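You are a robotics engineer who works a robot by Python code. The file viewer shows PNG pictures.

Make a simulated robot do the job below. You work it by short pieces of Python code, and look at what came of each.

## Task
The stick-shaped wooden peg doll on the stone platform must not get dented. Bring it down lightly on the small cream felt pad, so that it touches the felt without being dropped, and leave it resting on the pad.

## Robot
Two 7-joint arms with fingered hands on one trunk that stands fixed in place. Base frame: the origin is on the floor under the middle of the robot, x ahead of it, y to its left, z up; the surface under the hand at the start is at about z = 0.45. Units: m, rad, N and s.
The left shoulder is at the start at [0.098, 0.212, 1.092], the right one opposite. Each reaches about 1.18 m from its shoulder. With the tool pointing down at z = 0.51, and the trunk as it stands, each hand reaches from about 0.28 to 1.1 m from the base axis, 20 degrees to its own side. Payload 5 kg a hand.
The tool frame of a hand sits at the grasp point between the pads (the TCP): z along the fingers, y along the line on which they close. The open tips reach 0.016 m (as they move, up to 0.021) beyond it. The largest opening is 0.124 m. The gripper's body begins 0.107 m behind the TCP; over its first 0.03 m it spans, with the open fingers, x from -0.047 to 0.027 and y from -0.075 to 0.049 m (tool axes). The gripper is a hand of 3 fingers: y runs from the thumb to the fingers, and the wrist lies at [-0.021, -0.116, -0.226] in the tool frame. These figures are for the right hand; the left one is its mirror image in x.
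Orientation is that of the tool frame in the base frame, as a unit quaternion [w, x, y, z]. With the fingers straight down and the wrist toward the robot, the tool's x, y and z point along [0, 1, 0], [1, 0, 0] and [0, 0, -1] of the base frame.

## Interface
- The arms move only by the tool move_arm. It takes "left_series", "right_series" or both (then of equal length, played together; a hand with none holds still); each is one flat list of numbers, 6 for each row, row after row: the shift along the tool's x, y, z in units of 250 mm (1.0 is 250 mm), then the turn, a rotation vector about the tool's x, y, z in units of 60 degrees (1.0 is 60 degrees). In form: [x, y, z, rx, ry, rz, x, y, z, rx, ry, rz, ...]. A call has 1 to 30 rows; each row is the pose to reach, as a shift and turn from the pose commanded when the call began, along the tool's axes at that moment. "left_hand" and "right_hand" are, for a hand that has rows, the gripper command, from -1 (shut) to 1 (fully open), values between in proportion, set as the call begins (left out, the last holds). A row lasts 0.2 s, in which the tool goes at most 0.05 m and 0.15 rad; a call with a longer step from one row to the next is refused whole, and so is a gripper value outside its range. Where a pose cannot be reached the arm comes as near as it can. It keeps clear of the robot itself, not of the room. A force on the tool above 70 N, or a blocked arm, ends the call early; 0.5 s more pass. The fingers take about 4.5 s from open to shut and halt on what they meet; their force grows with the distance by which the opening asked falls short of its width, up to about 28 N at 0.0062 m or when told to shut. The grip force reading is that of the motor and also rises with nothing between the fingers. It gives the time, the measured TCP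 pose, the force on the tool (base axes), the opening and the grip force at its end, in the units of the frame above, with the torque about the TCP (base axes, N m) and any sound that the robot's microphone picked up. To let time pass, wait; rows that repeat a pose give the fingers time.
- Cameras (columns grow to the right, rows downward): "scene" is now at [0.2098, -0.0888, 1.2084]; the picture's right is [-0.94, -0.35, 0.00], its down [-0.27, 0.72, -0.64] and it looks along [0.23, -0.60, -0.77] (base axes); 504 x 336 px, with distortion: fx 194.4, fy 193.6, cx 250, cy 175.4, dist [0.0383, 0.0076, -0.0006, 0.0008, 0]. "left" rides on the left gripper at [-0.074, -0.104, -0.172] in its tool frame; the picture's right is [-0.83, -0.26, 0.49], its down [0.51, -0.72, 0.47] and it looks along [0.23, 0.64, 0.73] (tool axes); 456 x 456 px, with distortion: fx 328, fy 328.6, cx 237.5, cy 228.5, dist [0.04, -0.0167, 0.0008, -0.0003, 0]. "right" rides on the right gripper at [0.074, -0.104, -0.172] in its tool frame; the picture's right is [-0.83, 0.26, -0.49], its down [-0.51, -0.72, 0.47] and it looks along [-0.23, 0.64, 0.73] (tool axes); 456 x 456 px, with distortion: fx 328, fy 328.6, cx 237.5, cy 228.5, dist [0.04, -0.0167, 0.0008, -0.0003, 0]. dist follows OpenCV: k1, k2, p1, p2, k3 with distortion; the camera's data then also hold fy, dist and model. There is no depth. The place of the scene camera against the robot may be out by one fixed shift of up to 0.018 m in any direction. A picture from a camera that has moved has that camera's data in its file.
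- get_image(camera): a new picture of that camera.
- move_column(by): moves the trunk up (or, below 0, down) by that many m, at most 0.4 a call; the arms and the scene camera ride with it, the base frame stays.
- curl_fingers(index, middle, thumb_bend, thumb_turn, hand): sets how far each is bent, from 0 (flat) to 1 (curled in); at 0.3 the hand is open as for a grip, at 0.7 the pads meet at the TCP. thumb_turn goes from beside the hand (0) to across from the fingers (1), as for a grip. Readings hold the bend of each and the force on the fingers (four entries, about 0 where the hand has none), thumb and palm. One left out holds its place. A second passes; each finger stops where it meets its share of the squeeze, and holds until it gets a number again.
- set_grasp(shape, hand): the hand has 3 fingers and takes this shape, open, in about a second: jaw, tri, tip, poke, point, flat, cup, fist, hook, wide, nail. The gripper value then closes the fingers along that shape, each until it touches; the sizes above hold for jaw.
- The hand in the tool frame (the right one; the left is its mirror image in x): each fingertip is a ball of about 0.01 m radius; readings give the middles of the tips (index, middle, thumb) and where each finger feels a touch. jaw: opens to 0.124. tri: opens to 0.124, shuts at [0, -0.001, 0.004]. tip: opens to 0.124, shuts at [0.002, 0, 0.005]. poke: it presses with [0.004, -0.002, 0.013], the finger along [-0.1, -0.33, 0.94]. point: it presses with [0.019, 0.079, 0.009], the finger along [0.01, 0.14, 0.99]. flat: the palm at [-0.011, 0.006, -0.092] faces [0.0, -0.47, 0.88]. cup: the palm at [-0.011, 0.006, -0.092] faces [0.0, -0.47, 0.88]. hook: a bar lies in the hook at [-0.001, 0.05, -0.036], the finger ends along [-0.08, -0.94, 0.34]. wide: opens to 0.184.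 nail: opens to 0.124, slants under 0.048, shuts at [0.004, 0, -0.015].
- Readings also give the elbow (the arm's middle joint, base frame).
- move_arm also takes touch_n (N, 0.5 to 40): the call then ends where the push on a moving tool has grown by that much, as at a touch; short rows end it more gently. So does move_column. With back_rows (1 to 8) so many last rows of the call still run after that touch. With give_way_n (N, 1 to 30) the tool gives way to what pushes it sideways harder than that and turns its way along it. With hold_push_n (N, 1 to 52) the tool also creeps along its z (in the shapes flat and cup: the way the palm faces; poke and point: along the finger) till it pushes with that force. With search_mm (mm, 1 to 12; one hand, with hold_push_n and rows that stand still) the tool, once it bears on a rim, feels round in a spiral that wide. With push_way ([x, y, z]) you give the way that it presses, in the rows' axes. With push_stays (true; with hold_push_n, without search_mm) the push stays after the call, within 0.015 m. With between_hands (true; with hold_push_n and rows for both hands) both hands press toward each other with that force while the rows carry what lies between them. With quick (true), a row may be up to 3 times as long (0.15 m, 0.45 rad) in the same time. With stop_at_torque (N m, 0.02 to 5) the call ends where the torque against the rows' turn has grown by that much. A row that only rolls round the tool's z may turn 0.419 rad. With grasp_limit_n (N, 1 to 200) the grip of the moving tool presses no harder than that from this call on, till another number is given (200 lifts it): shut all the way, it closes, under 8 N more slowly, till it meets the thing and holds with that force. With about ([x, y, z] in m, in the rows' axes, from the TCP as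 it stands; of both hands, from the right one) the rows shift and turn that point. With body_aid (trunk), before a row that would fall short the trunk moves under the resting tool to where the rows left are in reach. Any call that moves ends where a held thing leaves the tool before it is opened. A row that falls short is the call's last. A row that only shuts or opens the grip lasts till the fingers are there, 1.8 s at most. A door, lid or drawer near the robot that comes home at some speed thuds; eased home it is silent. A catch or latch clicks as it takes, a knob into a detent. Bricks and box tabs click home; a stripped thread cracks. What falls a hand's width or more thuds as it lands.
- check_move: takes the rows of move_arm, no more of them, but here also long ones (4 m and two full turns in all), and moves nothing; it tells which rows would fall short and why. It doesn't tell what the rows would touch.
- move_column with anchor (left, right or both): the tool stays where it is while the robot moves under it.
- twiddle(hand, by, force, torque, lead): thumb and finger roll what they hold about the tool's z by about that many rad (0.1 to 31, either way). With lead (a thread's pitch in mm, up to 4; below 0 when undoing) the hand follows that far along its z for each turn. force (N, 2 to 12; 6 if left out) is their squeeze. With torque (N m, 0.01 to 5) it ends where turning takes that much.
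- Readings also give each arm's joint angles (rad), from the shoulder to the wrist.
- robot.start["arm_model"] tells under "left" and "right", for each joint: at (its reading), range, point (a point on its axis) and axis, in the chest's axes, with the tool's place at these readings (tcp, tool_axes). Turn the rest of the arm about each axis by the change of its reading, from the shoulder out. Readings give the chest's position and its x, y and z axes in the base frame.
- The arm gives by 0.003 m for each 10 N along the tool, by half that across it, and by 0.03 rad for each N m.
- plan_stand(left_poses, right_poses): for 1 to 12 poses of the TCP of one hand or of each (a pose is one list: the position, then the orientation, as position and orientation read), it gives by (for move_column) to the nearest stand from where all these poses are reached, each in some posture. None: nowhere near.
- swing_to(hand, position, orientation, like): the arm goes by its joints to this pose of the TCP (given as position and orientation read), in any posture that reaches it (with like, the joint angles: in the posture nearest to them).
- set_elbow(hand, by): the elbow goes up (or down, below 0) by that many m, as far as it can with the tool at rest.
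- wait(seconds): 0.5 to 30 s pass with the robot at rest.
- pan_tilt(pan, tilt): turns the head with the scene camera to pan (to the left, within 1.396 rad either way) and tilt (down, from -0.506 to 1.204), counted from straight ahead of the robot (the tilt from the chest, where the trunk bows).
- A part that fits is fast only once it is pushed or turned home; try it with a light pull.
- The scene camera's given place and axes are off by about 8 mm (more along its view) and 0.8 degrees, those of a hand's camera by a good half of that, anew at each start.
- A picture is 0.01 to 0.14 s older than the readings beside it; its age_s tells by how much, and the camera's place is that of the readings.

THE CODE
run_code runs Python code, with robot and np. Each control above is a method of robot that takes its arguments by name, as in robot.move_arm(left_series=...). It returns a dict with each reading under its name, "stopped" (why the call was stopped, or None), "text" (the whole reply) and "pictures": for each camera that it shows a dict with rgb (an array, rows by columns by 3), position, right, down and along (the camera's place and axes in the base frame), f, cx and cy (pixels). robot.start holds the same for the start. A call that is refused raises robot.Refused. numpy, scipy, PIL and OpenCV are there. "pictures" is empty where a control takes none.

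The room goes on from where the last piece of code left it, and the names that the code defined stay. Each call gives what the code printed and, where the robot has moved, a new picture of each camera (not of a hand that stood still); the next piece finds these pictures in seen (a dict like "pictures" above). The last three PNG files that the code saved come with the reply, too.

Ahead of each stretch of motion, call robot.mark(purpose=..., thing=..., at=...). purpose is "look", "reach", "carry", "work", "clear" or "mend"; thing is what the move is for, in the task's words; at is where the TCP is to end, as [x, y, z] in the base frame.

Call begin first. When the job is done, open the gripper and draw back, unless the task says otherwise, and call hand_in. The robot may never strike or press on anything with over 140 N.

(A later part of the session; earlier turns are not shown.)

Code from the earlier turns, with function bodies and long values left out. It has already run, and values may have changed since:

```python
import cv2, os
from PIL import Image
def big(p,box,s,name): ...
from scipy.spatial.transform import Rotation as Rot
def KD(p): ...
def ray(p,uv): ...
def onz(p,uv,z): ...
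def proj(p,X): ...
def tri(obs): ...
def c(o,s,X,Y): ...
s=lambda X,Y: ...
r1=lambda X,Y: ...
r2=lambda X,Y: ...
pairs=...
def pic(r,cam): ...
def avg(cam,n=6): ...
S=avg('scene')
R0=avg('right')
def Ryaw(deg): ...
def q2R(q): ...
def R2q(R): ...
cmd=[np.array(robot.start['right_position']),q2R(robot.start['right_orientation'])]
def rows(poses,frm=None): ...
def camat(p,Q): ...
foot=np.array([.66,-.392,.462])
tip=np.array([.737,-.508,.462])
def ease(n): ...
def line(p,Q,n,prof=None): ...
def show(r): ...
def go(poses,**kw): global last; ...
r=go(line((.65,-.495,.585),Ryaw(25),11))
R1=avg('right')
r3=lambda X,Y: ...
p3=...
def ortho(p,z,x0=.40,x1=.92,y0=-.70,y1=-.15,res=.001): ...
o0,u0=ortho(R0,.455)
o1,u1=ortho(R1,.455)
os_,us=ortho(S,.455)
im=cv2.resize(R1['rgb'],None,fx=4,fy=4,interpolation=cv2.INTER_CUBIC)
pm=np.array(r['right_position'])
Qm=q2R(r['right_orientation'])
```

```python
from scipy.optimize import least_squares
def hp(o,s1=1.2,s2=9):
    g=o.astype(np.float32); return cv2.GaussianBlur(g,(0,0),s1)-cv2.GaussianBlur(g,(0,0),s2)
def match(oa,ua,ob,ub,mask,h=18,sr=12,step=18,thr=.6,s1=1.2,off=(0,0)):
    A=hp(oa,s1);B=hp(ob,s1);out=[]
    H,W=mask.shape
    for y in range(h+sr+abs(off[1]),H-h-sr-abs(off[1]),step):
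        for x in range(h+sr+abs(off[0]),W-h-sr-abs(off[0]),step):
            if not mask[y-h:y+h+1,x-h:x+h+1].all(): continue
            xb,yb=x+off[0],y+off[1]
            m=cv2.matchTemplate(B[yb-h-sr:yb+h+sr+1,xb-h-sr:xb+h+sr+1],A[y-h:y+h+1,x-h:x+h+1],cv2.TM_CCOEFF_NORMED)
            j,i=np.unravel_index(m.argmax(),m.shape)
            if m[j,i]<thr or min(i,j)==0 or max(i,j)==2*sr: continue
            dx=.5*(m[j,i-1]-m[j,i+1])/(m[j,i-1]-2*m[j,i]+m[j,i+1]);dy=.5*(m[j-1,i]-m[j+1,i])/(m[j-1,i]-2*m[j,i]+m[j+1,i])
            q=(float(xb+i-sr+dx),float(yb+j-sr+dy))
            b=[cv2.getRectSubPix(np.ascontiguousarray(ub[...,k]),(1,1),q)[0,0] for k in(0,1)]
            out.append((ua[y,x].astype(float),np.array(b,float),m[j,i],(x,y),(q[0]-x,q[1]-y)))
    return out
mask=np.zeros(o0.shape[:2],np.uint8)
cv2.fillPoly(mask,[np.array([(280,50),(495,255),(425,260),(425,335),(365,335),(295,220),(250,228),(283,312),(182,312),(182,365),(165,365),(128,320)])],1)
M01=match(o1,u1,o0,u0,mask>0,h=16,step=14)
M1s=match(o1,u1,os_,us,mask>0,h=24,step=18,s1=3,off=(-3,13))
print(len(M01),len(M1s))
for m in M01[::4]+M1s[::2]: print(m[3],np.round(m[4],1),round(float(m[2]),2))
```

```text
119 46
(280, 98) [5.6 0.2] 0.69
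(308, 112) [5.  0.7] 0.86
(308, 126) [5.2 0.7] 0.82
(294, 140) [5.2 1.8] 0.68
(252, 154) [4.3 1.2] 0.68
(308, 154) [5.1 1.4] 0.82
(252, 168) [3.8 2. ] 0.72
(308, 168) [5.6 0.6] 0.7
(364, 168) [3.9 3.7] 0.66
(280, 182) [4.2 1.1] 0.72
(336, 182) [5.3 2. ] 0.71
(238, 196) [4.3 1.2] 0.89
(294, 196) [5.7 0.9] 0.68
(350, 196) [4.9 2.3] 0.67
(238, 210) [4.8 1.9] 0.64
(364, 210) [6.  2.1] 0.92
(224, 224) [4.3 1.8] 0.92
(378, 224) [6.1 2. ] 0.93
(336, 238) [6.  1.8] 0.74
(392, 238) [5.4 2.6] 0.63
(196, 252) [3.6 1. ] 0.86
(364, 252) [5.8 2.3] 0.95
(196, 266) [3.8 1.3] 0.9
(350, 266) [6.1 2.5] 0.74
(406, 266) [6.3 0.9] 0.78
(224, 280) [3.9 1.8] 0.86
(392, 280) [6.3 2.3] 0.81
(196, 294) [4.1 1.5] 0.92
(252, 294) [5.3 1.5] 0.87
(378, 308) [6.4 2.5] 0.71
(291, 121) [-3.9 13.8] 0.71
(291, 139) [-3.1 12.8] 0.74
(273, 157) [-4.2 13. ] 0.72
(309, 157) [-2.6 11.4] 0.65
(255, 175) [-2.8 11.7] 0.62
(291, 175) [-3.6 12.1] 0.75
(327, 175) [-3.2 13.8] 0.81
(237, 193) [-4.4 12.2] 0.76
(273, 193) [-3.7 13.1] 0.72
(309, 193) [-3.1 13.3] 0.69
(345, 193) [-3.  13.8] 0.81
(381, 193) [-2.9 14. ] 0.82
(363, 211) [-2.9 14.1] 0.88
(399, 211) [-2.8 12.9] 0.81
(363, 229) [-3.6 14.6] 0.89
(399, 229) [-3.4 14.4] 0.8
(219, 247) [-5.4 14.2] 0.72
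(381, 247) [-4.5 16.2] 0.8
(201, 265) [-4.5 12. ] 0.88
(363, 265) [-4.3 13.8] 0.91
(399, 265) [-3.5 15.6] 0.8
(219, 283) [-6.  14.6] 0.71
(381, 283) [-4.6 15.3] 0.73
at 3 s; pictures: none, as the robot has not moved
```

```python
def corr(p,e):
    B=np.array([p['right'],p['down'],p['along']]).T
    B2=B@Rot.from_rotvec(e[3:6]).as_matrix()
    d=dict(p);d['position']=p['position']+B@e[:3];d['right'],d['down'],d['along']=B2.T;return d
def onzs(p,uvs,z):
    K,D=KD(p);n=cv2.undistortPoints(np.array(uvs,float)[:,None],K,D)[:,0]
    d=n[:,:1]*p['right']+n[:,1:]*p['down']+p['along'];return p['position']+d*((z-p['position'][2])/d[:,2])[:,None]
a1=np.array([m[0] for m in M01]);a0=np.array([m[1] for m in M01]);b1=np.array([m[0] for m in M1s]);bs=np.array([m[1] for m in M1s])
tipsW=pm+Qm.apply(np.array(r['right_fingertips'])[:2]);tipsuv=np.array([c((150,175),4,424,134),c((150,175),4,524,198)])
def res(x,wt):
    e=x[:6];es=x[6:12];z=x[12]
    C0=corr(corr(R0,e),x[13:19]);C1=corr(R1,e);CS=corr(S,es)
    return np.r_[((proj(C0,onzs(C1,a1,z))-a0)/.7).ravel(),((proj(CS,onzs(C1,b1,z))-bs)/.5).ravel(),e[:3]/.003,e[3:]/.005,es[:3]/.012,es[3:]/.009,x[13:16]/.0004,x[16:19]/.001,wt*((proj(C1,tipsW)-tipsuv)/2).ravel()]
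for wt in(0,1):
    x0=np.zeros(19);x0[12]=.46
    f=least_squares(res,x0,args=(wt,),loss='soft_l1',x_scale=.01,diff_step=None);x=f.x
    sd=np.sqrt(np.diag(np.linalg.inv(f.jac.T@f.jac)))
    print(x,sd,f.cost)
    C0=corr(corr(R0,x[:6]),x[13:19]);C1=corr(R1,x[:6]);CS=corr(S,x[6:12])
    print(proj(C1,tipsW)-tipsuv)
    for k in p3: print(k,*tri([(C0,pairs[k][1]),(C1,p3[k])]))
    for k in 'ABCD': print(k,*tri([(C0,pairs['pad'+k][1]),(CS,pairs['pad'+k][0])]))
```

```text
[ 0.0006  0.0008 -0.001  -0.006  -0.0047  0.0006 -0.0069  0.0074  0.0101
 -0.0011 -0.0048 -0.0046  0.4562 -0.0001  0.0001  0.0001  0.0001 -0.0003
 -0.0011] [0.0028 0.003  0.0029 0.003  0.0032 0.0034 0.0065 0.0069 0.0065 0.007
 0.0073 0.0058 0.0037 0.0004 0.0004 0.0004 0.0009 0.0011 0.0013] 28.268073164367394
[[0.2476 4.3016]
 [0.8419 2.2358]]
foot [ 0.6496 -0.3911  0.466 ] [0.0, 0.0]
head [ 0.7183 -0.4971  0.4672] [0.0004, 0.0004]
sp1 [ 0.6814 -0.4676  0.4569] [0.001, 0.001]
sp2 [ 0.6817 -0.4995  0.4598] [0.0001, 0.0001]
sp3 [ 0.5857 -0.5051  0.4589] [0.0003, 0.0003]
sp4 [ 0.5848 -0.4731  0.4565] [0.0001, 0.0001]
A [ 0.4    -0.4733  0.4739] [0.001, 0.001]
B [ 0.3522 -0.5075  0.4684] [0.0002, 0.0002]
C [ 0.328  -0.4722  0.4671] [0.0017, 0.0017]
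D [ 0.3761 -0.4369  0.4714] [0.0001, 0.0001]
[ 0.0008  0.003  -0.0009 -0.0066 -0.0039  0.001  -0.0057  0.0073  0.01
 -0.001  -0.0042 -0.0041  0.4543 -0.0001  0.0001  0.      0.0002 -0.0003
 -0.001 ] [0.0014 0.0014 0.0027 0.0028 0.003  0.0032 0.0061 0.0065 0.0062 0.007
 0.007  0.0056 0.0025 0.0004 0.0004 0.0004 0.0009 0.001  0.0012] 28.76534858613696
[[-0.266   1.3443]
 [ 0.3546 -0.657 ]]
foot [ 0.6494 -0.3928  0.4641] [0.0, 0.0]
head [ 0.7182 -0.4992  0.4653] [0.0004, 0.0004]
sp1 [ 0.6812 -0.4696  0.455 ] [0.001, 0.001]
sp2 [ 0.6815 -0.5015  0.4579] [0.0001, 0.0001]
sp3 [ 0.5852 -0.5071  0.457 ] [0.0003, 0.0003]
sp4 [ 0.5843 -0.475   0.4546] [0.0001, 0.0001]
A [ 0.399  -0.475   0.4721] [0.001, 0.001]
B [ 0.351  -0.5092  0.4667] [0.0002, 0.0002]
C [ 0.3268 -0.4738  0.4655] [0.0017, 0.0017]
D [ 0.3751 -0.4385  0.4697] [0.0, 0.0]
at 3 s; pictures: none, as the robot has not moved
```

```python
E=x[:6].copy();ES=x[6:12].copy();ZS=x[12]
F=onz(C1,p3['foot'],.4643);H=onz(C1,p3['head'],.4643);ax=(H-F)/np.linalg.norm(H-F)
print(F,H,np.degrees(np.arctan2(ax[1],ax[0])))
from scipy.ndimage import map_coordinates as mc
g=R1['rgb'].astype(float);sc=g[...,0]
prof=[]
for t in np.arange(.003,.142,.003):
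    X=F+ax*t;n=np.cross(ax,X-C1['position']);n/=np.linalg.norm(n)
    ds=np.arange(-.016,.0161,.0002);uv=proj(C1,X+ds[:,None]*n)
    v=mc(sc,[uv[:,1],uv[:,0]],order=1);w=mc(g[...,0]-g[...,2],[uv[:,1],uv[:,0]],order=1)
    ins=ds[(w>52)]
    if len(ins): prof.append((t,ins.min(),ins.max()))
prof=np.array(prof);rad=(prof[:,2]-prof[:,1])/2
print(np.c_[prof,rad][::2]*1000)
print('com',(prof[:,0]*rad**2).sum()/(rad**2).sum())
oo,_=ortho(C0,.47,.30,.43,-.54,-.41,.0002);o2,_=ortho(CS,.47,.30,.43,-.54,-.41,.0002)
Image.fromarray(np.hstack([oo,o2])).save('o.png')
```

```text
[ 0.6493 -0.3929  0.4643] [ 0.719  -0.4989  0.4643] -56.705932521838946
[[  3.   -9.8  10.6  10.2]
 [  9.   -9.8  10.4  10.1]
 [ 15.   -9.6  10.4  10. ]
 [ 21.  -10.   10.2  10.1]
 [ 27.   -9.6  10.    9.8]
 [ 33.   -9.4  10.    9.7]
 [ 39.   -9.4   9.8   9.6]
 [ 45.   -9.2   9.6   9.4]
 [ 51.   -9.4  16.   12.7]
 [ 57.   -9.4  16.   12.7]
 [ 63.   -9.4   9.6   9.5]
 [ 69.   -9.4   9.4   9.4]
 [ 75.   -9.4   9.6   9.5]
 [ 81.   -9.6   9.4   9.5]
 [ 87.   -9.4   9.4   9.4]
 [ 93.   -9.4   9.4   9.4]
 [ 99.   -9.8   9.2   9.5]
 [105.   -9.6   9.2   9.4]
 [111.   -7.8   7.2   7.5]
 [117.   -7.4   7.2   7.3]
 [123.   -9.    8.4   8.7]
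 [129.   -8.8   8.2   8.5]
 [135.   -7.2   5.6   6.4]]
com 0.06296683734679581
at 3 s; pictures: o.png
```

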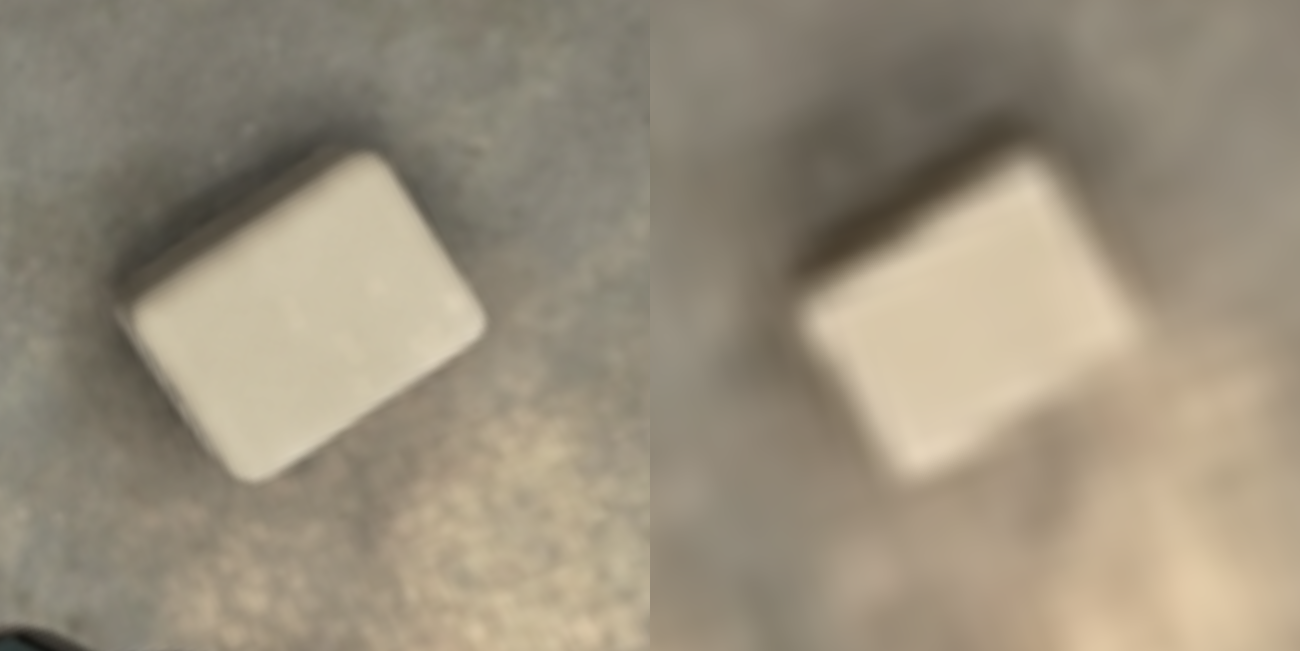

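```python
G=F+ax*.060;YG=33.3
def gv(o): return -1+2*o/.124
print(G)
robot.mark(purpose='reach',thing='wooden peg doll',at=[float(G[0]),float(G[1]),.473])
n=12;p0=cmd[0].copy();tgt=np.array([G[0],G[1],.497])
a=np.r_[ease(9),1,1,1];b=ease(n)
poses=[(np.r_[p0[:2]+(tgt[:2]-p0[:2])*a[i],p0[2]+(tgt[2]-p0[2])*b[i]],Ryaw(25+(YG-25)*a[i])) for i in range(n)]
r=go(poses,right_hand=gv(.038))
R2=avg('right');C2=corr(R2,E)
def overlay(C,pts,name,box=(80,180,380,420),s=4,rr=None):
    im=cv2.resize(C['rgb'],None,fx=s,fy=s,interpolation=cv2.INTER_CUBIC)
    for X in pts:
        uv=(proj(C,X)[0]+.5)*s;cv2.circle(im,tuple(uv.round().astype(int)),3,(255,0,0),-1)
    if rr:
        for t in rr['right_fingertips']:
            X=np.array(rr['right_position'])+q2R(rr['right_orientation']).apply(t);uv=(proj(C,X)[0]+.5)*s; rad=.01/np.dot(X-C['position'],C['along'])*328*s
            cv2.circle(im,tuple(uv.round().astype(int)),int(rad),(255,255,255),1)
    Image.fromarray(im[box[1]*s:box[3]*s,box[0]*s:box[2]*s]).save(name)
overlay(C2,[F+ax*t for t in np.arange(0,.137,.01)],'r.png',rr=r)
```

```text
[ 0.6823 -0.443   0.4643]
time_s: 5.5
right_position: [0.6811, -0.4441, 0.4971]
right_orientation: [0.001, 0.475, 0.88, -0.001]
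right_force: [-0.6, -0.6, 0.0]
right_wrist_torque: [0.0, 0.0, 0.0]
right_opening: 0.0368
right_gripper_force: 0.0
right_shape: jaw
right_bend: [0.58, 0.58, 0.58, 1.0]
right_finger forces: [0.0, 0.0, 0.0, 0.0, 0.1, 0.0]
right_fingertips: [[0.0083, 0.028, 0.0041], [-0.0148, 0.0288, 0.0051], [0.0, -0.0303, 0.003]]
right_joint angles: [-1.035, 2.0, 0.827, 1.59, 1.963, -0.115, -0.532]
right_elbow: [0.3185, -0.6346, 1.046]
right joints allow a turn about the tool's z of: [0.0, 0.0]
trunk travel left (down, up): [-0.281, 0.283]
chest position: [0.0806, 0.0002, 1.1045]
chest axes: [[0.8105, 0.0, -0.5857], [0.0, 1.0, -0.0001], [0.5857, 0.0001, 0.8105]]
head pan, tilt: [-1.21, 0.876]
at 6 s; pictures: scene, right, r.png
```

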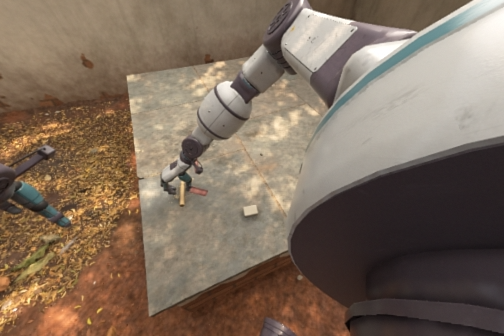

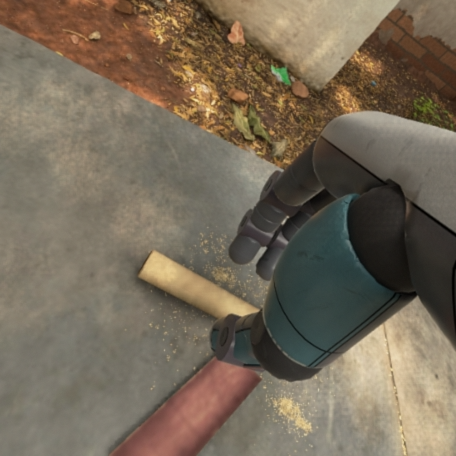

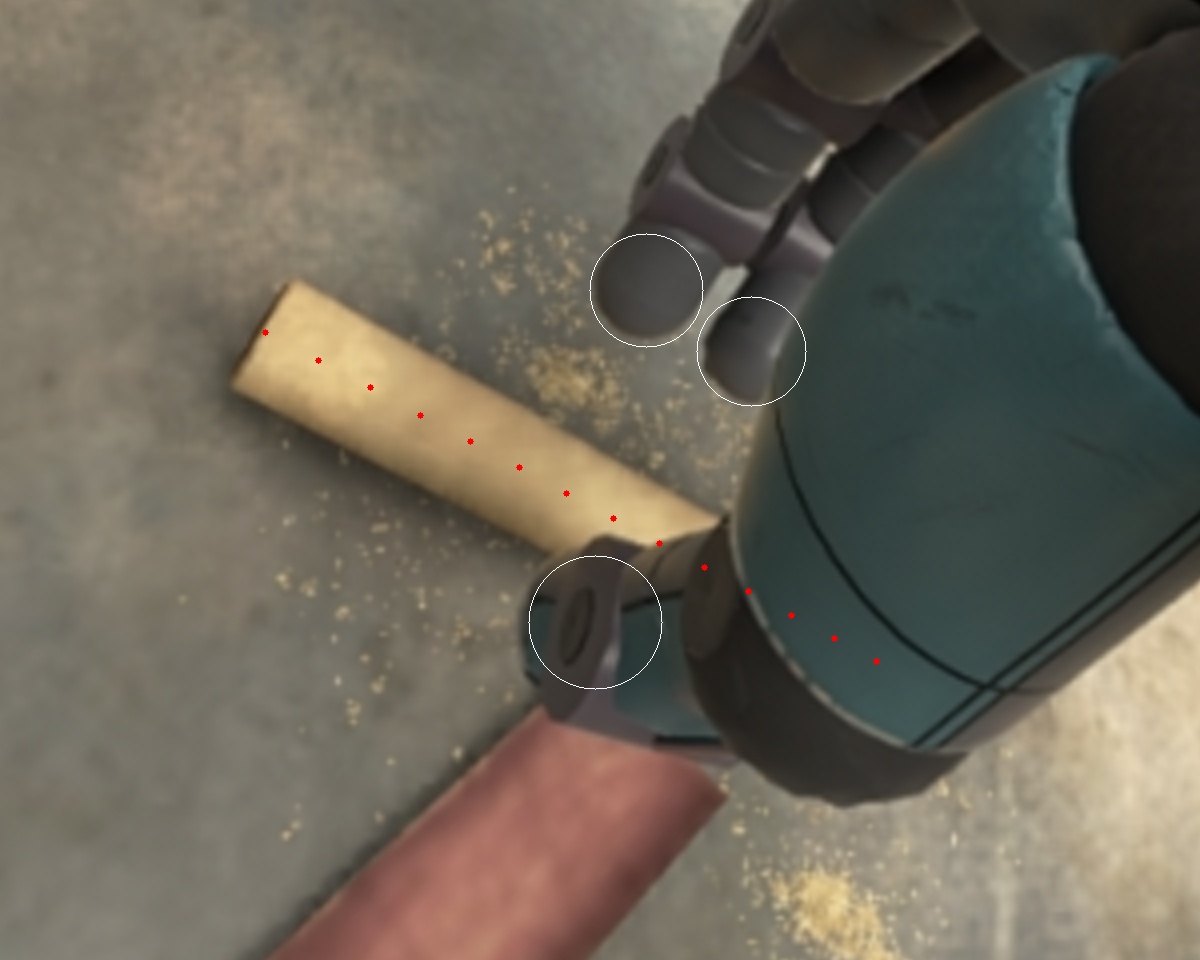

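```python
o2,u2=ortho(R2,.455)
mask2=np.zeros(o0.shape[:2],np.uint8)
imask=np.zeros((456,456),np.uint8)
cv2.fillPoly(imask,[np.array([(2,32),(262,178),(224,250),(228,284),(152,242),(130,278),(204,320),(204,358),(100,453),(2,453)]),np.array([(268,388),(325,385),(420,300),(453,350),(453,453),(205,453)])],1)
mask2=cv2.remap(imask,u2[...,0],u2[...,1],cv2.INTER_NEAREST)>0
M21=match(o2,u2,o1,u1,mask2&(mask>0),h=12,step=10,thr=.7);M20=match(o2,u2,o0,u0,mask2&(mask>0),h=16,step=14,thr=.65)
print(len(M21),len(M20))
d2=np.array([m[0] for m in M21]);d1=np.array([m[1] for m in M21]);e2=np.array([m[0] for m in M20]);e0=np.array([m[1] for m in M20])
tipsW2=np.array(r['right_position'])+q2R(r['right_orientation']).apply(np.array(r['right_fingertips'])[:2]);tipsuv2=np.array([c((80,180),4,648,286),c((80,180),4,755,349)])
def res2(x):
    e=x[:6];z=x[12]
    C0=corr(corr(R0,e),x[13:19]);C1=corr(R1,e);C2=corr(corr(R2,e),x[19:25])
    return np.r_[res(x,1),((proj(C1,onzs(C2,d2,z))-d1)/.7).ravel(),((proj(C0,onzs(C2,e2,z))-e0)/.7).ravel(),x[19:22]/.0004,x[22:25]/.001,((proj(C2,tipsW2)-tipsuv2)/1.5).ravel()]
f=least_squares(res2,np.r_[x[:19],np.zeros(6)],loss='soft_l1',x_scale=.01);x=f.x
print(x,np.sqrt(np.diag(np.linalg.inv(f.jac.T@f.jac))))
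E=x[:6].copy();ES=x[6:12].copy();ZS=x[12]
C0=corr(corr(R0,E),x[13:19]);C1=corr(R1,E);C2=corr(corr(R2,E),x[19:25]);CS=corr(S,ES)
print(tri([(C0,pairs['foot'][1]),(C1,p3['foot']),(C2,c((80,180),4,260,332))]),tri([(C0,pairs['head'][1]),(C1,p3['head'])]))
print(robot.check_move(right_series=rows(line((G[0],G[1],.468),Ryaw(YG),6)))['text'])
```

```text
132 69
[ 0.0008  0.0032 -0.0004 -0.0076 -0.0052  0.0015 -0.0064  0.0076  0.0113
 -0.0012 -0.0034 -0.0038  0.454   0.0001 -0.      0.      0.0006  0.0001
 -0.0011  0.     -0.0001  0.0005 -0.0001 -0.     -0.0009] [0.001  0.001  0.0025 0.0027 0.0025 0.0027 0.0059 0.0065 0.0061 0.007
 0.0069 0.0055 0.0022 0.0004 0.0004 0.0004 0.0009 0.0009 0.0011 0.0003
 0.0003 0.0004 0.0008 0.0008 0.0009]
(array([ 0.6488, -0.393 ,  0.4639]), [0.0, 0.0002, 0.0002]) (array([ 0.7177, -0.4993,  0.4648]), [0.0004, 0.0004])
every row is in reach
right fingertips at the last pose, as now bent (base frame): [[0.701, -0.421, 0.463], [0.714, -0.44, 0.463], [0.657, -0.459, 0.465]]
at 6 s; pictures: scene
```

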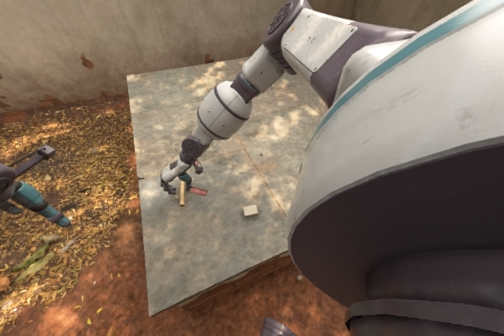

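```python
poses=[(np.array([G[0],G[1],z]),Ryaw(YG)) for z in (.492,.487,.482,.4775,.474,.4715,.470,.469)]
r=go(poses,touch_n=2)
R3=avg('right');C3=corr(R3,E)
overlay(C3,[F+ax*t for t in np.arange(0,.137,.01)],'r.png',rr=r)
```

```text
time_s: 7.5
right_position: [0.6811, -0.4434, 0.4681]
right_orientation: [0.001, 0.475, 0.88, -0.001]
right_force: [0.0, -0.5, -0.4]
right_wrist_torque: [0.0, 0.03, -0.04]
right_opening: 0.0368
right_gripper_force: 0.2
right_shape: jaw
right_bend: [0.58, 0.58, 0.58, 1.0]
right_finger forces: [0.1, 0.0, 0.0, 0.1, 0.0, 0.0]
right_fingertips: [[0.0083, 0.028, 0.0041], [-0.0148, 0.0288, 0.0051], [0.0, -0.0303, 0.003]]
right_joint angles: [-1.138, 2.021, 0.899, 1.539, 2.066, -0.099, -0.656]
right_elbow: [0.3211, -0.6302, 1.0239]
right joints allow a turn about the tool's z of: [0.0, 0.0]
trunk travel left (down, up): [-0.281, 0.283]
chest position: [0.0811, -0.0007, 1.1037]
chest axes: [[0.8107, 0.0001, -0.5854], [0.0, 1.0, 0.0001], [0.5854, -0.0001, 0.8107]]
head pan, tilt: [-1.21, 0.876]
at 7 s; pictures: scene, right, r.png
```

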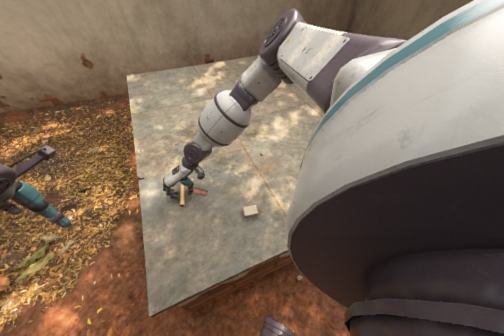

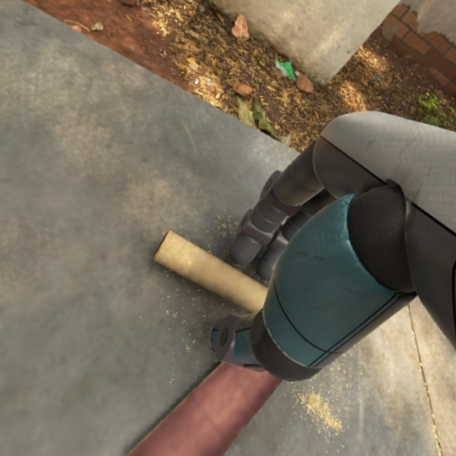

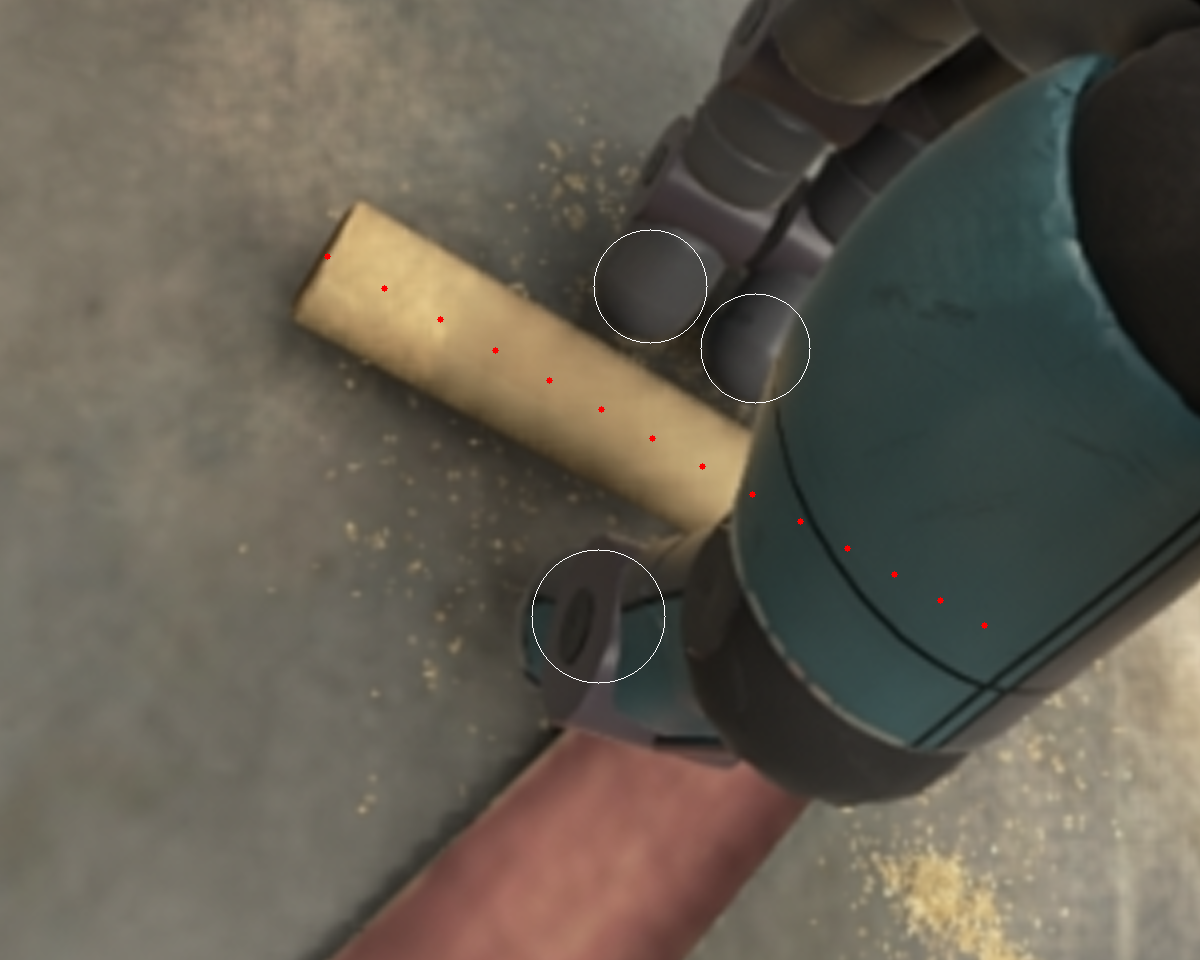

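```python
poses=[(np.array([G[0]+.0007,G[1]+.0005,z]),Ryaw(YG)) for z in (.468,.4673,.467)]
r=go(poses,touch_n=1.5)
```

```text
time_s: 8.2
right_position: [0.6822, -0.4437, 0.4667]
right_orientation: [0.001, 0.475, 0.88, -0.001]
right_force: [0.5, -0.4, 0.4]
right_wrist_torque: [-0.01, 0.0, -0.02]
right_opening: 0.0368
right_gripper_force: 0.0
right_shape: jaw
right_bend: [0.58, 0.58, 0.58, 1.0]
right_finger forces: [0.0, 0.0, 0.0, 0.1, 0.1, 0.1]
right_fingertips: [[0.0083, 0.028, 0.0041], [-0.0148, 0.0288, 0.0051], [0.0, -0.0303, 0.003]]
right_joint angles: [-1.141, 2.023, 0.904, 1.538, 2.068, -0.099, -0.658]
right_elbow: [0.3223, -0.6308, 1.0249]
right joints allow a turn about the tool's z of: [0.0, 0.0]
trunk travel left (down, up): [-0.281, 0.283]
chest position: [0.0811, -0.0006, 1.1038]
chest axes: [[0.8108, 0.0, -0.5854], [0.0, 1.0, 0.0], [0.5854, 0.0, 0.8108]]
head pan, tilt: [-1.21, 0.876]
at 8 s; pictures: scene
```

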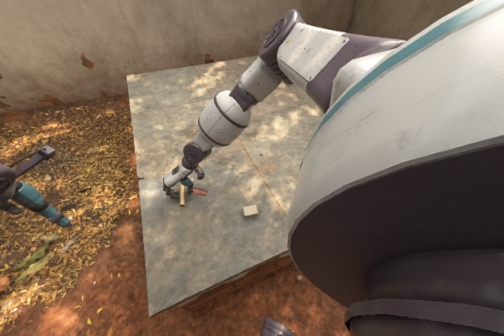

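```python
r=go([(cmd[0].copy(),cmd[1])],right_hand=-1,grasp_limit_n=5)
R3=avg('right');C3=corr(R3,E)
overlay(C3,[F+ax*t for t in np.arange(0,.137,.01)],'r.png',rr=r)
```

```text
time_s: 9.9
right_position: [0.6822, -0.4435, 0.4665]
right_orientation: [0.0, 0.474, 0.88, 0.0]
right_force: [0.4, 0.2, 0.3]
right_mean force: [0.12, -0.11, 0.34]
right_wrist_torque: [-0.01, -0.01, 0.0]
right_opening: 0.0152
right_gripper_force: 5.3
right_shape: jaw
right_bend: [0.67, 0.66, 0.64, 1.0]
right_finger forces: [2.3, 3.2, 0.0, 0.1, 5.5, 0.0]
right_fingertips: [[0.0077, 0.0155, 0.0043], [-0.0161, 0.0153, 0.0054], [0.0001, -0.0196, 0.0043]]
right_touch: [[0.009, 0.0079, 0.0052], [-0.0149, 0.0072, 0.0053], [0.0006, -0.0127, 0.0044]]
right_joint angles: [-1.143, 2.025, 0.904, 1.536, 2.068, -0.099, -0.66]
right_elbow: [0.3223, -0.6308, 1.0249]
right joints allow a turn about the tool's z of: [0.0, 0.0]
trunk travel left (down, up): [-0.281, 0.283]
chest position: [0.0809, -0.0005, 1.1038]
chest axes: [[0.8108, 0.0, -0.5853], [0.0, 1.0, -0.0001], [0.5853, 0.0001, 0.8108]]
head pan, tilt: [-1.21, 0.876]
at 10 s; pictures: scene, right, r.png
```

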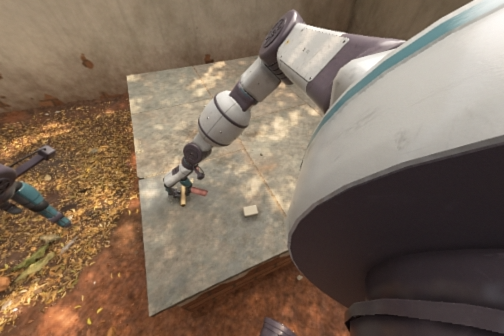

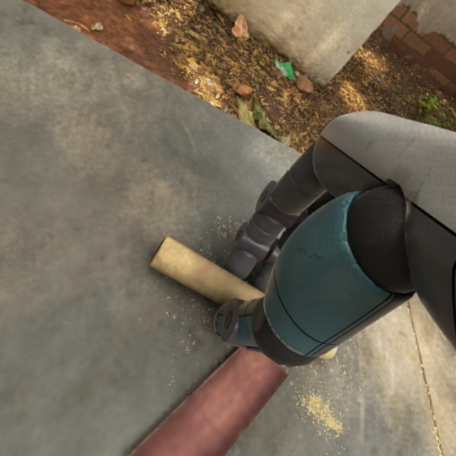

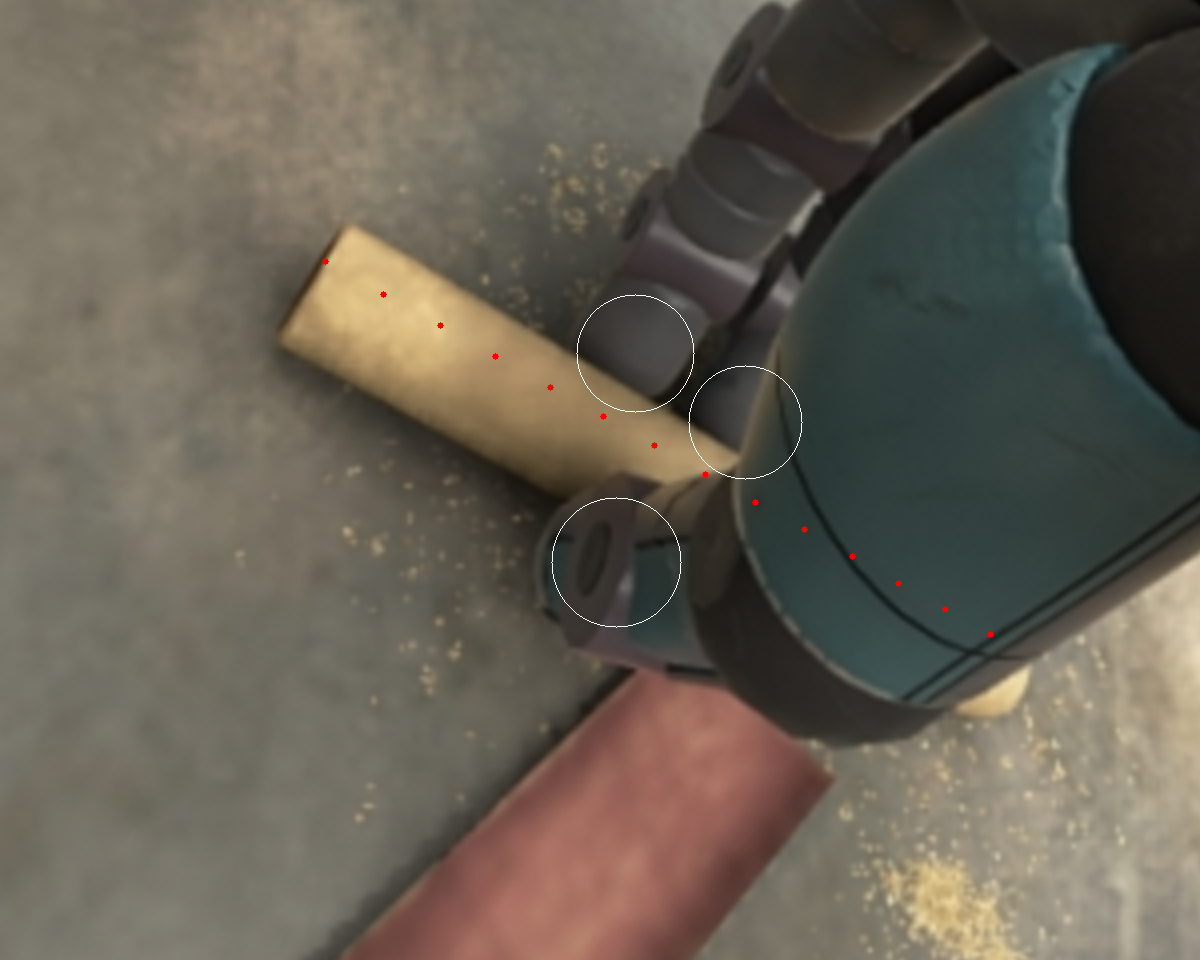

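```python
rg=r;pg=np.array(r['right_position']);Qg=q2R(r['right_orientation'])
Fg=onz(C3,c((80,180),4,310,283),.4615);print('foot in tool',Qg.inv().apply(Fg-pg))
padc=[np.array([.30+X*.0002,-.41-Y*.0002,.47]) for X,Y in[(374,143),(495,326),(247,492),(126,313)]]
paduv0=proj(corr(corr(R0,np.array([0.0008,0.003,-0.0009,-0.0066,-0.0039,0.001])),x[13:19]),padc)
PC=np.mean(padc,0);print(PC,np.degrees(np.arctan2(*(padc[0]+padc[1]-padc[2]-padc[3])[1::-1])))
YP=-55.8
comT=np.array([-.0045,-.0025,.005])
TP=PC-Ryaw(YP).apply(comT);print(TP)
im=cv2.resize(R3['rgb'],None,fx=2,fy=2)
for z,col in[(.52,(255,0,0)),(.54,(0,255,0)),(.57,(0,0,255))]:
    uv=proj(corr(camat((TP[0],TP[1],z),Ryaw(YP)),E),padc)*2
    cv2.polylines(im,[uv.round().astype(np.int32)],True,col,2)
Image.fromarray(im).save('r.png')
n=22;t=np.arange(1,n+1)/n
sm=lambda u:(lambda v:v*v*(3-2*v))(np.clip(u,0,1))
p0=cmd[0].copy();a=sm((t-.12)/.86);z=p0[2]+(.555-p0[2])*sm(t/.36)+(.528-.555)*sm((t-.62)/.38)
carry=[(np.r_[p0[:2]+(TP[:2]-p0[:2])*a[i],z[i]],Ryaw(YG+(YP-YG)*a[i])) for i in range(n)]
print(np.array([p for p,_ in carry]))
print(robot.check_move(right_series=rows(carry+[((TP[0],TP[1],.478),Ryaw(YP))]))['text'])
```

```text
foot in tool [ 0.0605 -0.0024  0.005 ]
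[ 0.3621 -0.4737  0.47  ] 34.11447294534124
[ 0.3672 -0.4732  0.475 ]
[[ 0.683  -0.4425  0.4709]
 [ 0.683  -0.4425  0.481 ]
 [ 0.6826 -0.4426  0.4953]
 [ 0.6783 -0.443   0.5117]
 [ 0.6695 -0.4439  0.5279]
 [ 0.6566 -0.4451  0.542 ]
 [ 0.6404 -0.4467  0.5517]
 [ 0.6213 -0.4485  0.555 ]
 [ 0.5999 -0.4506  0.555 ]
 [ 0.5768 -0.4529  0.555 ]
 [ 0.5525 -0.4552  0.555 ]
 [ 0.5276 -0.4576  0.555 ]
 [ 0.5026 -0.4601  0.555 ]
 [ 0.4782 -0.4625  0.5549]
 [ 0.4548 -0.4647  0.5531]
 [ 0.433  -0.4668  0.5498]
 [ 0.4134 -0.4687  0.5454]
 [ 0.3966 -0.4704  0.5406]
 [ 0.383  -0.4717  0.5359]
 [ 0.3733 -0.4726  0.5319]
 [ 0.368  -0.4732  0.5291]
 [ 0.3672 -0.4732  0.528 ]]
right hand would fall short: row 14, 15, 16, 17, 18, 19, 20, 21, 22, 23 (row 14: joint 2, 5 at its end (1 is at the shoulder); short by 0.012 m and 0.07 rad; another posture of the arm reaches the last pose; with body_aid the robot looks for a place from which the rows are in reach)
right fingertips at the last pose, as now bent (base frame): [[0.382, -0.481, 0.474], [0.362, -0.495, 0.473], [0.355, -0.457, 0.474]]
at 10 s; pictures: scene, r.png
```

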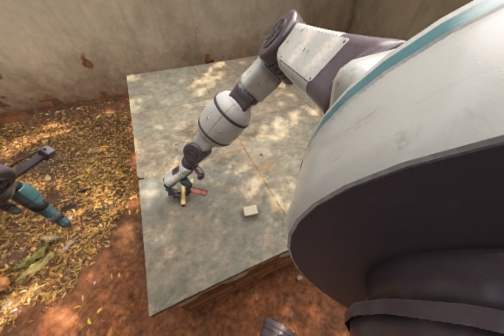

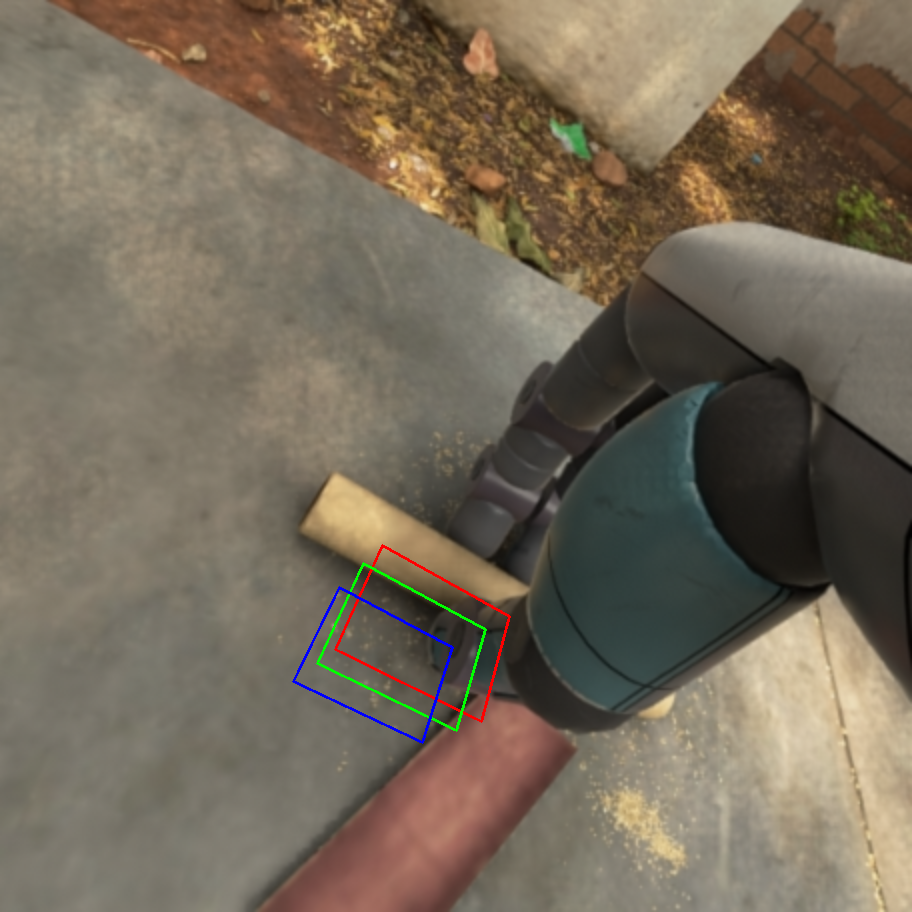

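```python
def mk(YP,t0=.12,t1=.98,y0=.12,y1=.98,n=22,zend=.54,ztop=.555):
    TP=PC-Ryaw(YP).apply(comT);t=np.arange(1,n+1)/n
    p0=cmd[0].copy();a=sm((t-t0)/(t1-t0));b=sm((t-y0)/(y1-y0));z=p0[2]+(ztop-p0[2])*sm(t/.36)+(zend-ztop)*sm((t-.62)/.38)
    return [(np.r_[p0[:2]+(TP[:2]-p0[:2])*a[i],z[i]],Ryaw(YG+(YP-YG)*b[i])) for i in range(n)],TP
for kw in [dict(YP=34),dict(YP=10),dict(YP=-10),dict(YP=-20),dict(YP=-35),dict(YP=-55.8,y0=.4,y1=1,n=28),dict(YP=-55.8,t1=.7,y0=.42,y1=1,n=28),dict(YP=-55.8,t1=.55,y0=.45,y1=1,n=29),dict(YP=-35,t1=.8,y0=.45,y1=1,n=26),dict(YP=124.2)]:
    cr,T=mk(**kw)
    print(kw,robot.check_move(right_series=rows(cr+[((T[0],T[1],.478),Ryaw(kw['YP']))]))['text'].split('\n')[0])
```

```text
{'YP': 34} every row is in reach
{'YP': 10} every row is in reach
{'YP': -10} every row is in reach
{'YP': -20} every row is in reach
{'YP': -35} right hand would fall short: row 19, 20, 21, 22, 23 (row 19: joint 2, 5 at its end (1 is at the shoulder); short by 0.006 m and 0.035 rad; another posture of the arm reaches the last pose; with body_aid the robot looks for a place from which the rows are in reach)
{'YP': -55.8, 'y0': 0.4, 'y1': 1, 'n': 28} right hand would fall short: row 22, 23, 24, 25, 26, 27, 28, 29 (row 22: joint 2, 5 at its end (1 is at the shoulder); short by 0.004 m and 0.052 rad; another posture of the arm reaches the last pose; with body_aid the robot looks for a place from which the rows are in reach)
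{'YP': -55.8, 't1': 0.7, 'y0': 0.42, 'y1': 1, 'n': 28} right hand would fall short: row 23, 24, 25, 26, 27, 28, 29 (row 23: joint 5 at its end (1 is at the shoulder); short by 0.002 m and 0.105 rad; another posture of the arm reaches the last pose; with body_aid the robot looks for a place from which the rows are in reach)
{'YP': -55.8, 't1': 0.55, 'y0': 0.45, 'y1': 1, 'n': 29} right hand would fall short: row 24, 25, 26, 27, 28, 29, 30 (row 24: joint 5 at its end (1 is at the shoulder); short by 0.002 m and 0.105 rad; another posture of the arm reaches the last pose; with body_aid the robot looks for a place from which the rows are in reach)
{'YP': -35, 't1': 0.8, 'y0': 0.45, 'y1': 1, 'n': 26} right hand would fall short: row 25, 26, 27 (row 25: joint 2, 5 at its end (1 is at the shoulder); short by 0.002 m and 0.052 rad; another posture of the arm reaches the last pose; with body_aid the robot looks for a place from which the rows are in reach)
{'YP': 124.2} every row is in reach
at 10 s; pictures: scene
```

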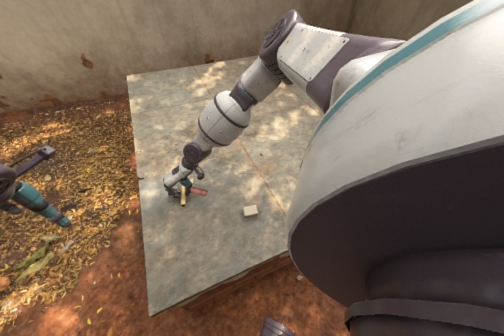

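```python
YP=124.2
cr,TP=mk(YP,zend=.535)
robot.mark(purpose='carry',thing='wooden peg doll',at=[float(TP[0]),float(TP[1]),.483])
r=go(cr)
R4=avg('right');C4=corr(R4,E);S4=avg('scene')
overlay(C4,padc+[PC],'r.png',rr=r)
big(S4,(200,150,300,240),8,'s.png')
```

```text
time_s: 14.7
right_position: [0.3549, -0.4738, 0.5344]
right_orientation: [-0.002, -0.294, 0.956, 0.0]
right_force: [-1.0, -0.5, 0.3]
right_wrist_torque: [0.0, 0.01, -0.01]
right_opening: 0.0148
right_gripper_force: 4.4
right_shape: jaw
right_bend: [0.67, 0.67, 0.64, 1.0]
right_finger forces: [2.2, 2.3, 0.0, 0.0, 4.9, 0.0]
right_fingertips: [[0.0076, 0.0164, 0.0044], [-0.0161, 0.0153, 0.0054], [0.0001, -0.0196, 0.0043]]
right_touch: [[0.0098, 0.0074, 0.0058], [-0.0152, 0.0073, 0.0062], [0.0, -0.0122, 0.0054]]
right_joint angles: [-0.864, 1.635, 0.679, 1.911, 2.019, -1.028, -2.122]
right_elbow: [0.1506, -0.6858, 1.0707]
right joints allow a turn about the tool's z of: [1.396, -3.665]
trunk travel left (down, up): [-0.281, 0.283]
chest position: [0.0809, -0.0007, 1.1061]
chest axes: [[0.8114, -0.0001, -0.5845], [0.0001, 1.0, 0.0], [0.5845, -0.0001, 0.8114]]
head pan, tilt: [-1.21, 0.876]
at 15 s; pictures: scene, right, r.png, s.png
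```

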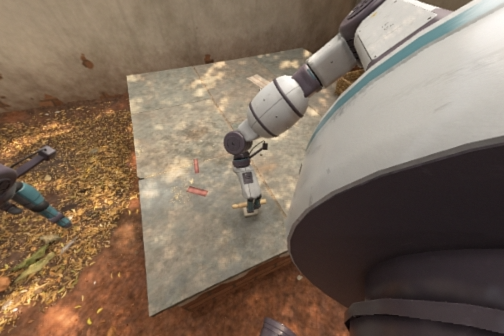

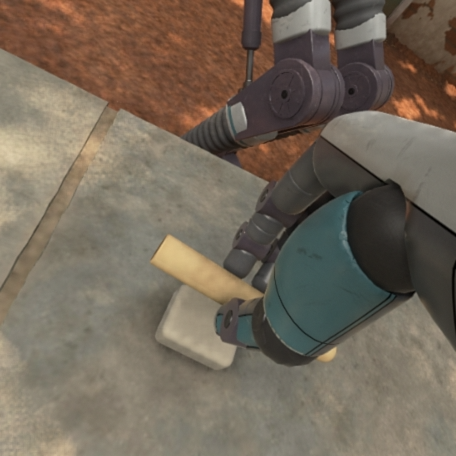

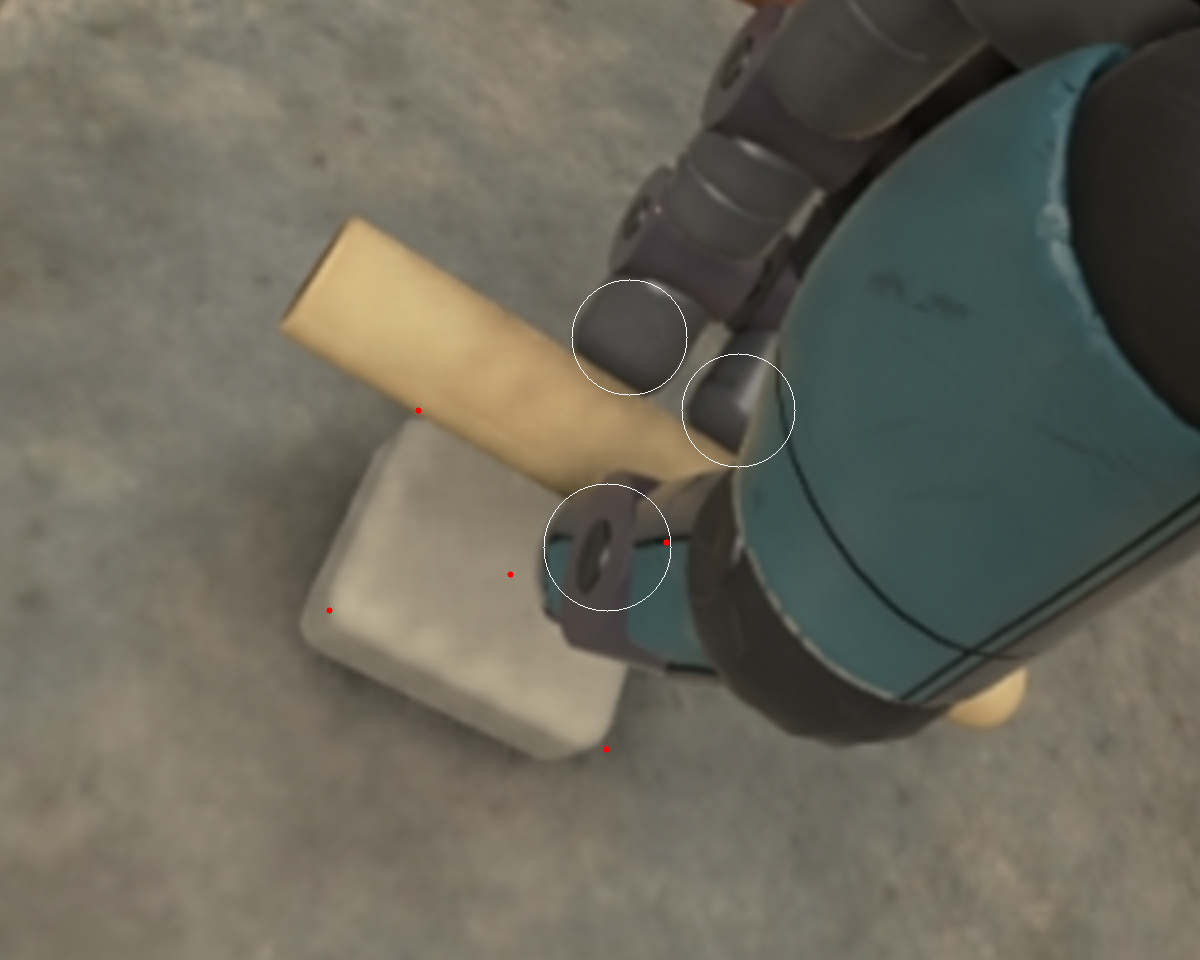

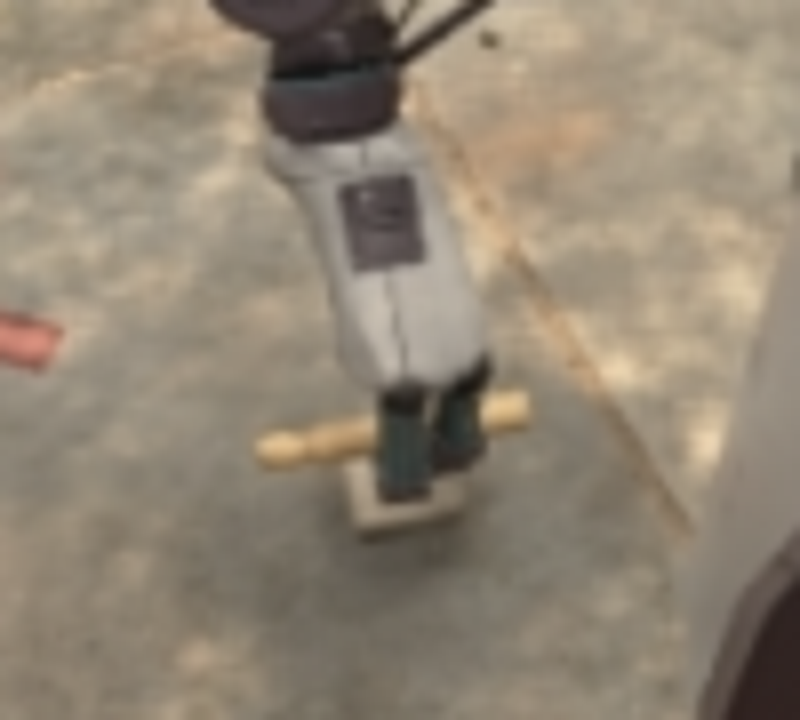

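```python
r4=r
for C,rr in[(R3,rg),(R4,r4)]:
    Q=q2R(rr['right_orientation']);print(Q.inv().apply(C['position']-rr['right_position']),Q.inv().apply(C['along']))
box=(.16,.52,-.66,-.25)
oa,ua=ortho(C0,.4525,*box);ob,ub=ortho(C4,.4525,*box)
Image.fromarray(np.hstack([oa,ob])).resize((1440,820),Image.BICUBIC).save('o.png')
m4=np.zeros((456,456),np.uint8);cv2.fillPoly(m4,[np.array([(2,55),(255,186),(218,258),(165,228),(143,262),(170,285),(143,340),(222,382),(245,358),(290,375),(345,365),(410,305),(453,365),(453,453),(2,453)])],1)
m0=np.zeros((456,456),np.uint8);cv2.fillPoly(m0,[np.array([(2,35),(175,65),(175,140),(210,200),(265,245),(238,335),(198,365),(178,453),(2,453)]),np.array([(235,453),(320,388),(415,305),(453,360),(453,453)])],1);m0[283:370,115:188]=0
mm=(cv2.remap(m4,ub[...,0],ub[...,1],cv2.INTER_NEAREST)>0)&(cv2.remap(m0,ua[...,0],ua[...,1],cv2.INTER_NEAREST)>0)
M40=match(ob,ub,oa,ua,mm,h=14,sr=8,step=12,thr=.6)
print(len(M40),np.median([m[4] for m in M40],0))
for m in M40[::8]: print(m[3],np.round(m[4],1),round(float(m[2]),2))
def enh(p,box,s,name):
    a=p['rgb'][box[1]:box[3],box[0]:box[2]].astype(float);lo,hi=np.percentile(a,[8,99.5]);a=np.clip((a-lo)/(hi-lo)*255,0,255).astype(np.uint8)
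    a=cv2.resize(a,None,fx=s,fy=s,interpolation=cv2.INTER_CUBIC);Image.fromarray(a).save(name);return a
enh(R4,(140,270,250,380),8,'p4.png');enh(R0,(100,270,210,380),8,'p0.png');
```

```text
[ 0.0749 -0.1035 -0.1719] [-0.2325  0.6411  0.7314]
[ 0.0732 -0.1054 -0.1722] [-0.2327  0.6416  0.731 ]
29 [-1.4265 -4.5825]
(334, 46) [-0.9 -4.9] 0.95
(334, 130) [-1.6 -4.9] 0.87
(106, 178) [-0.3 -3.1] 0.81
(130, 262) [ 0.2 -4.2] 0.62
at 15 s; pictures: o.png, p4.png, p0.png
```

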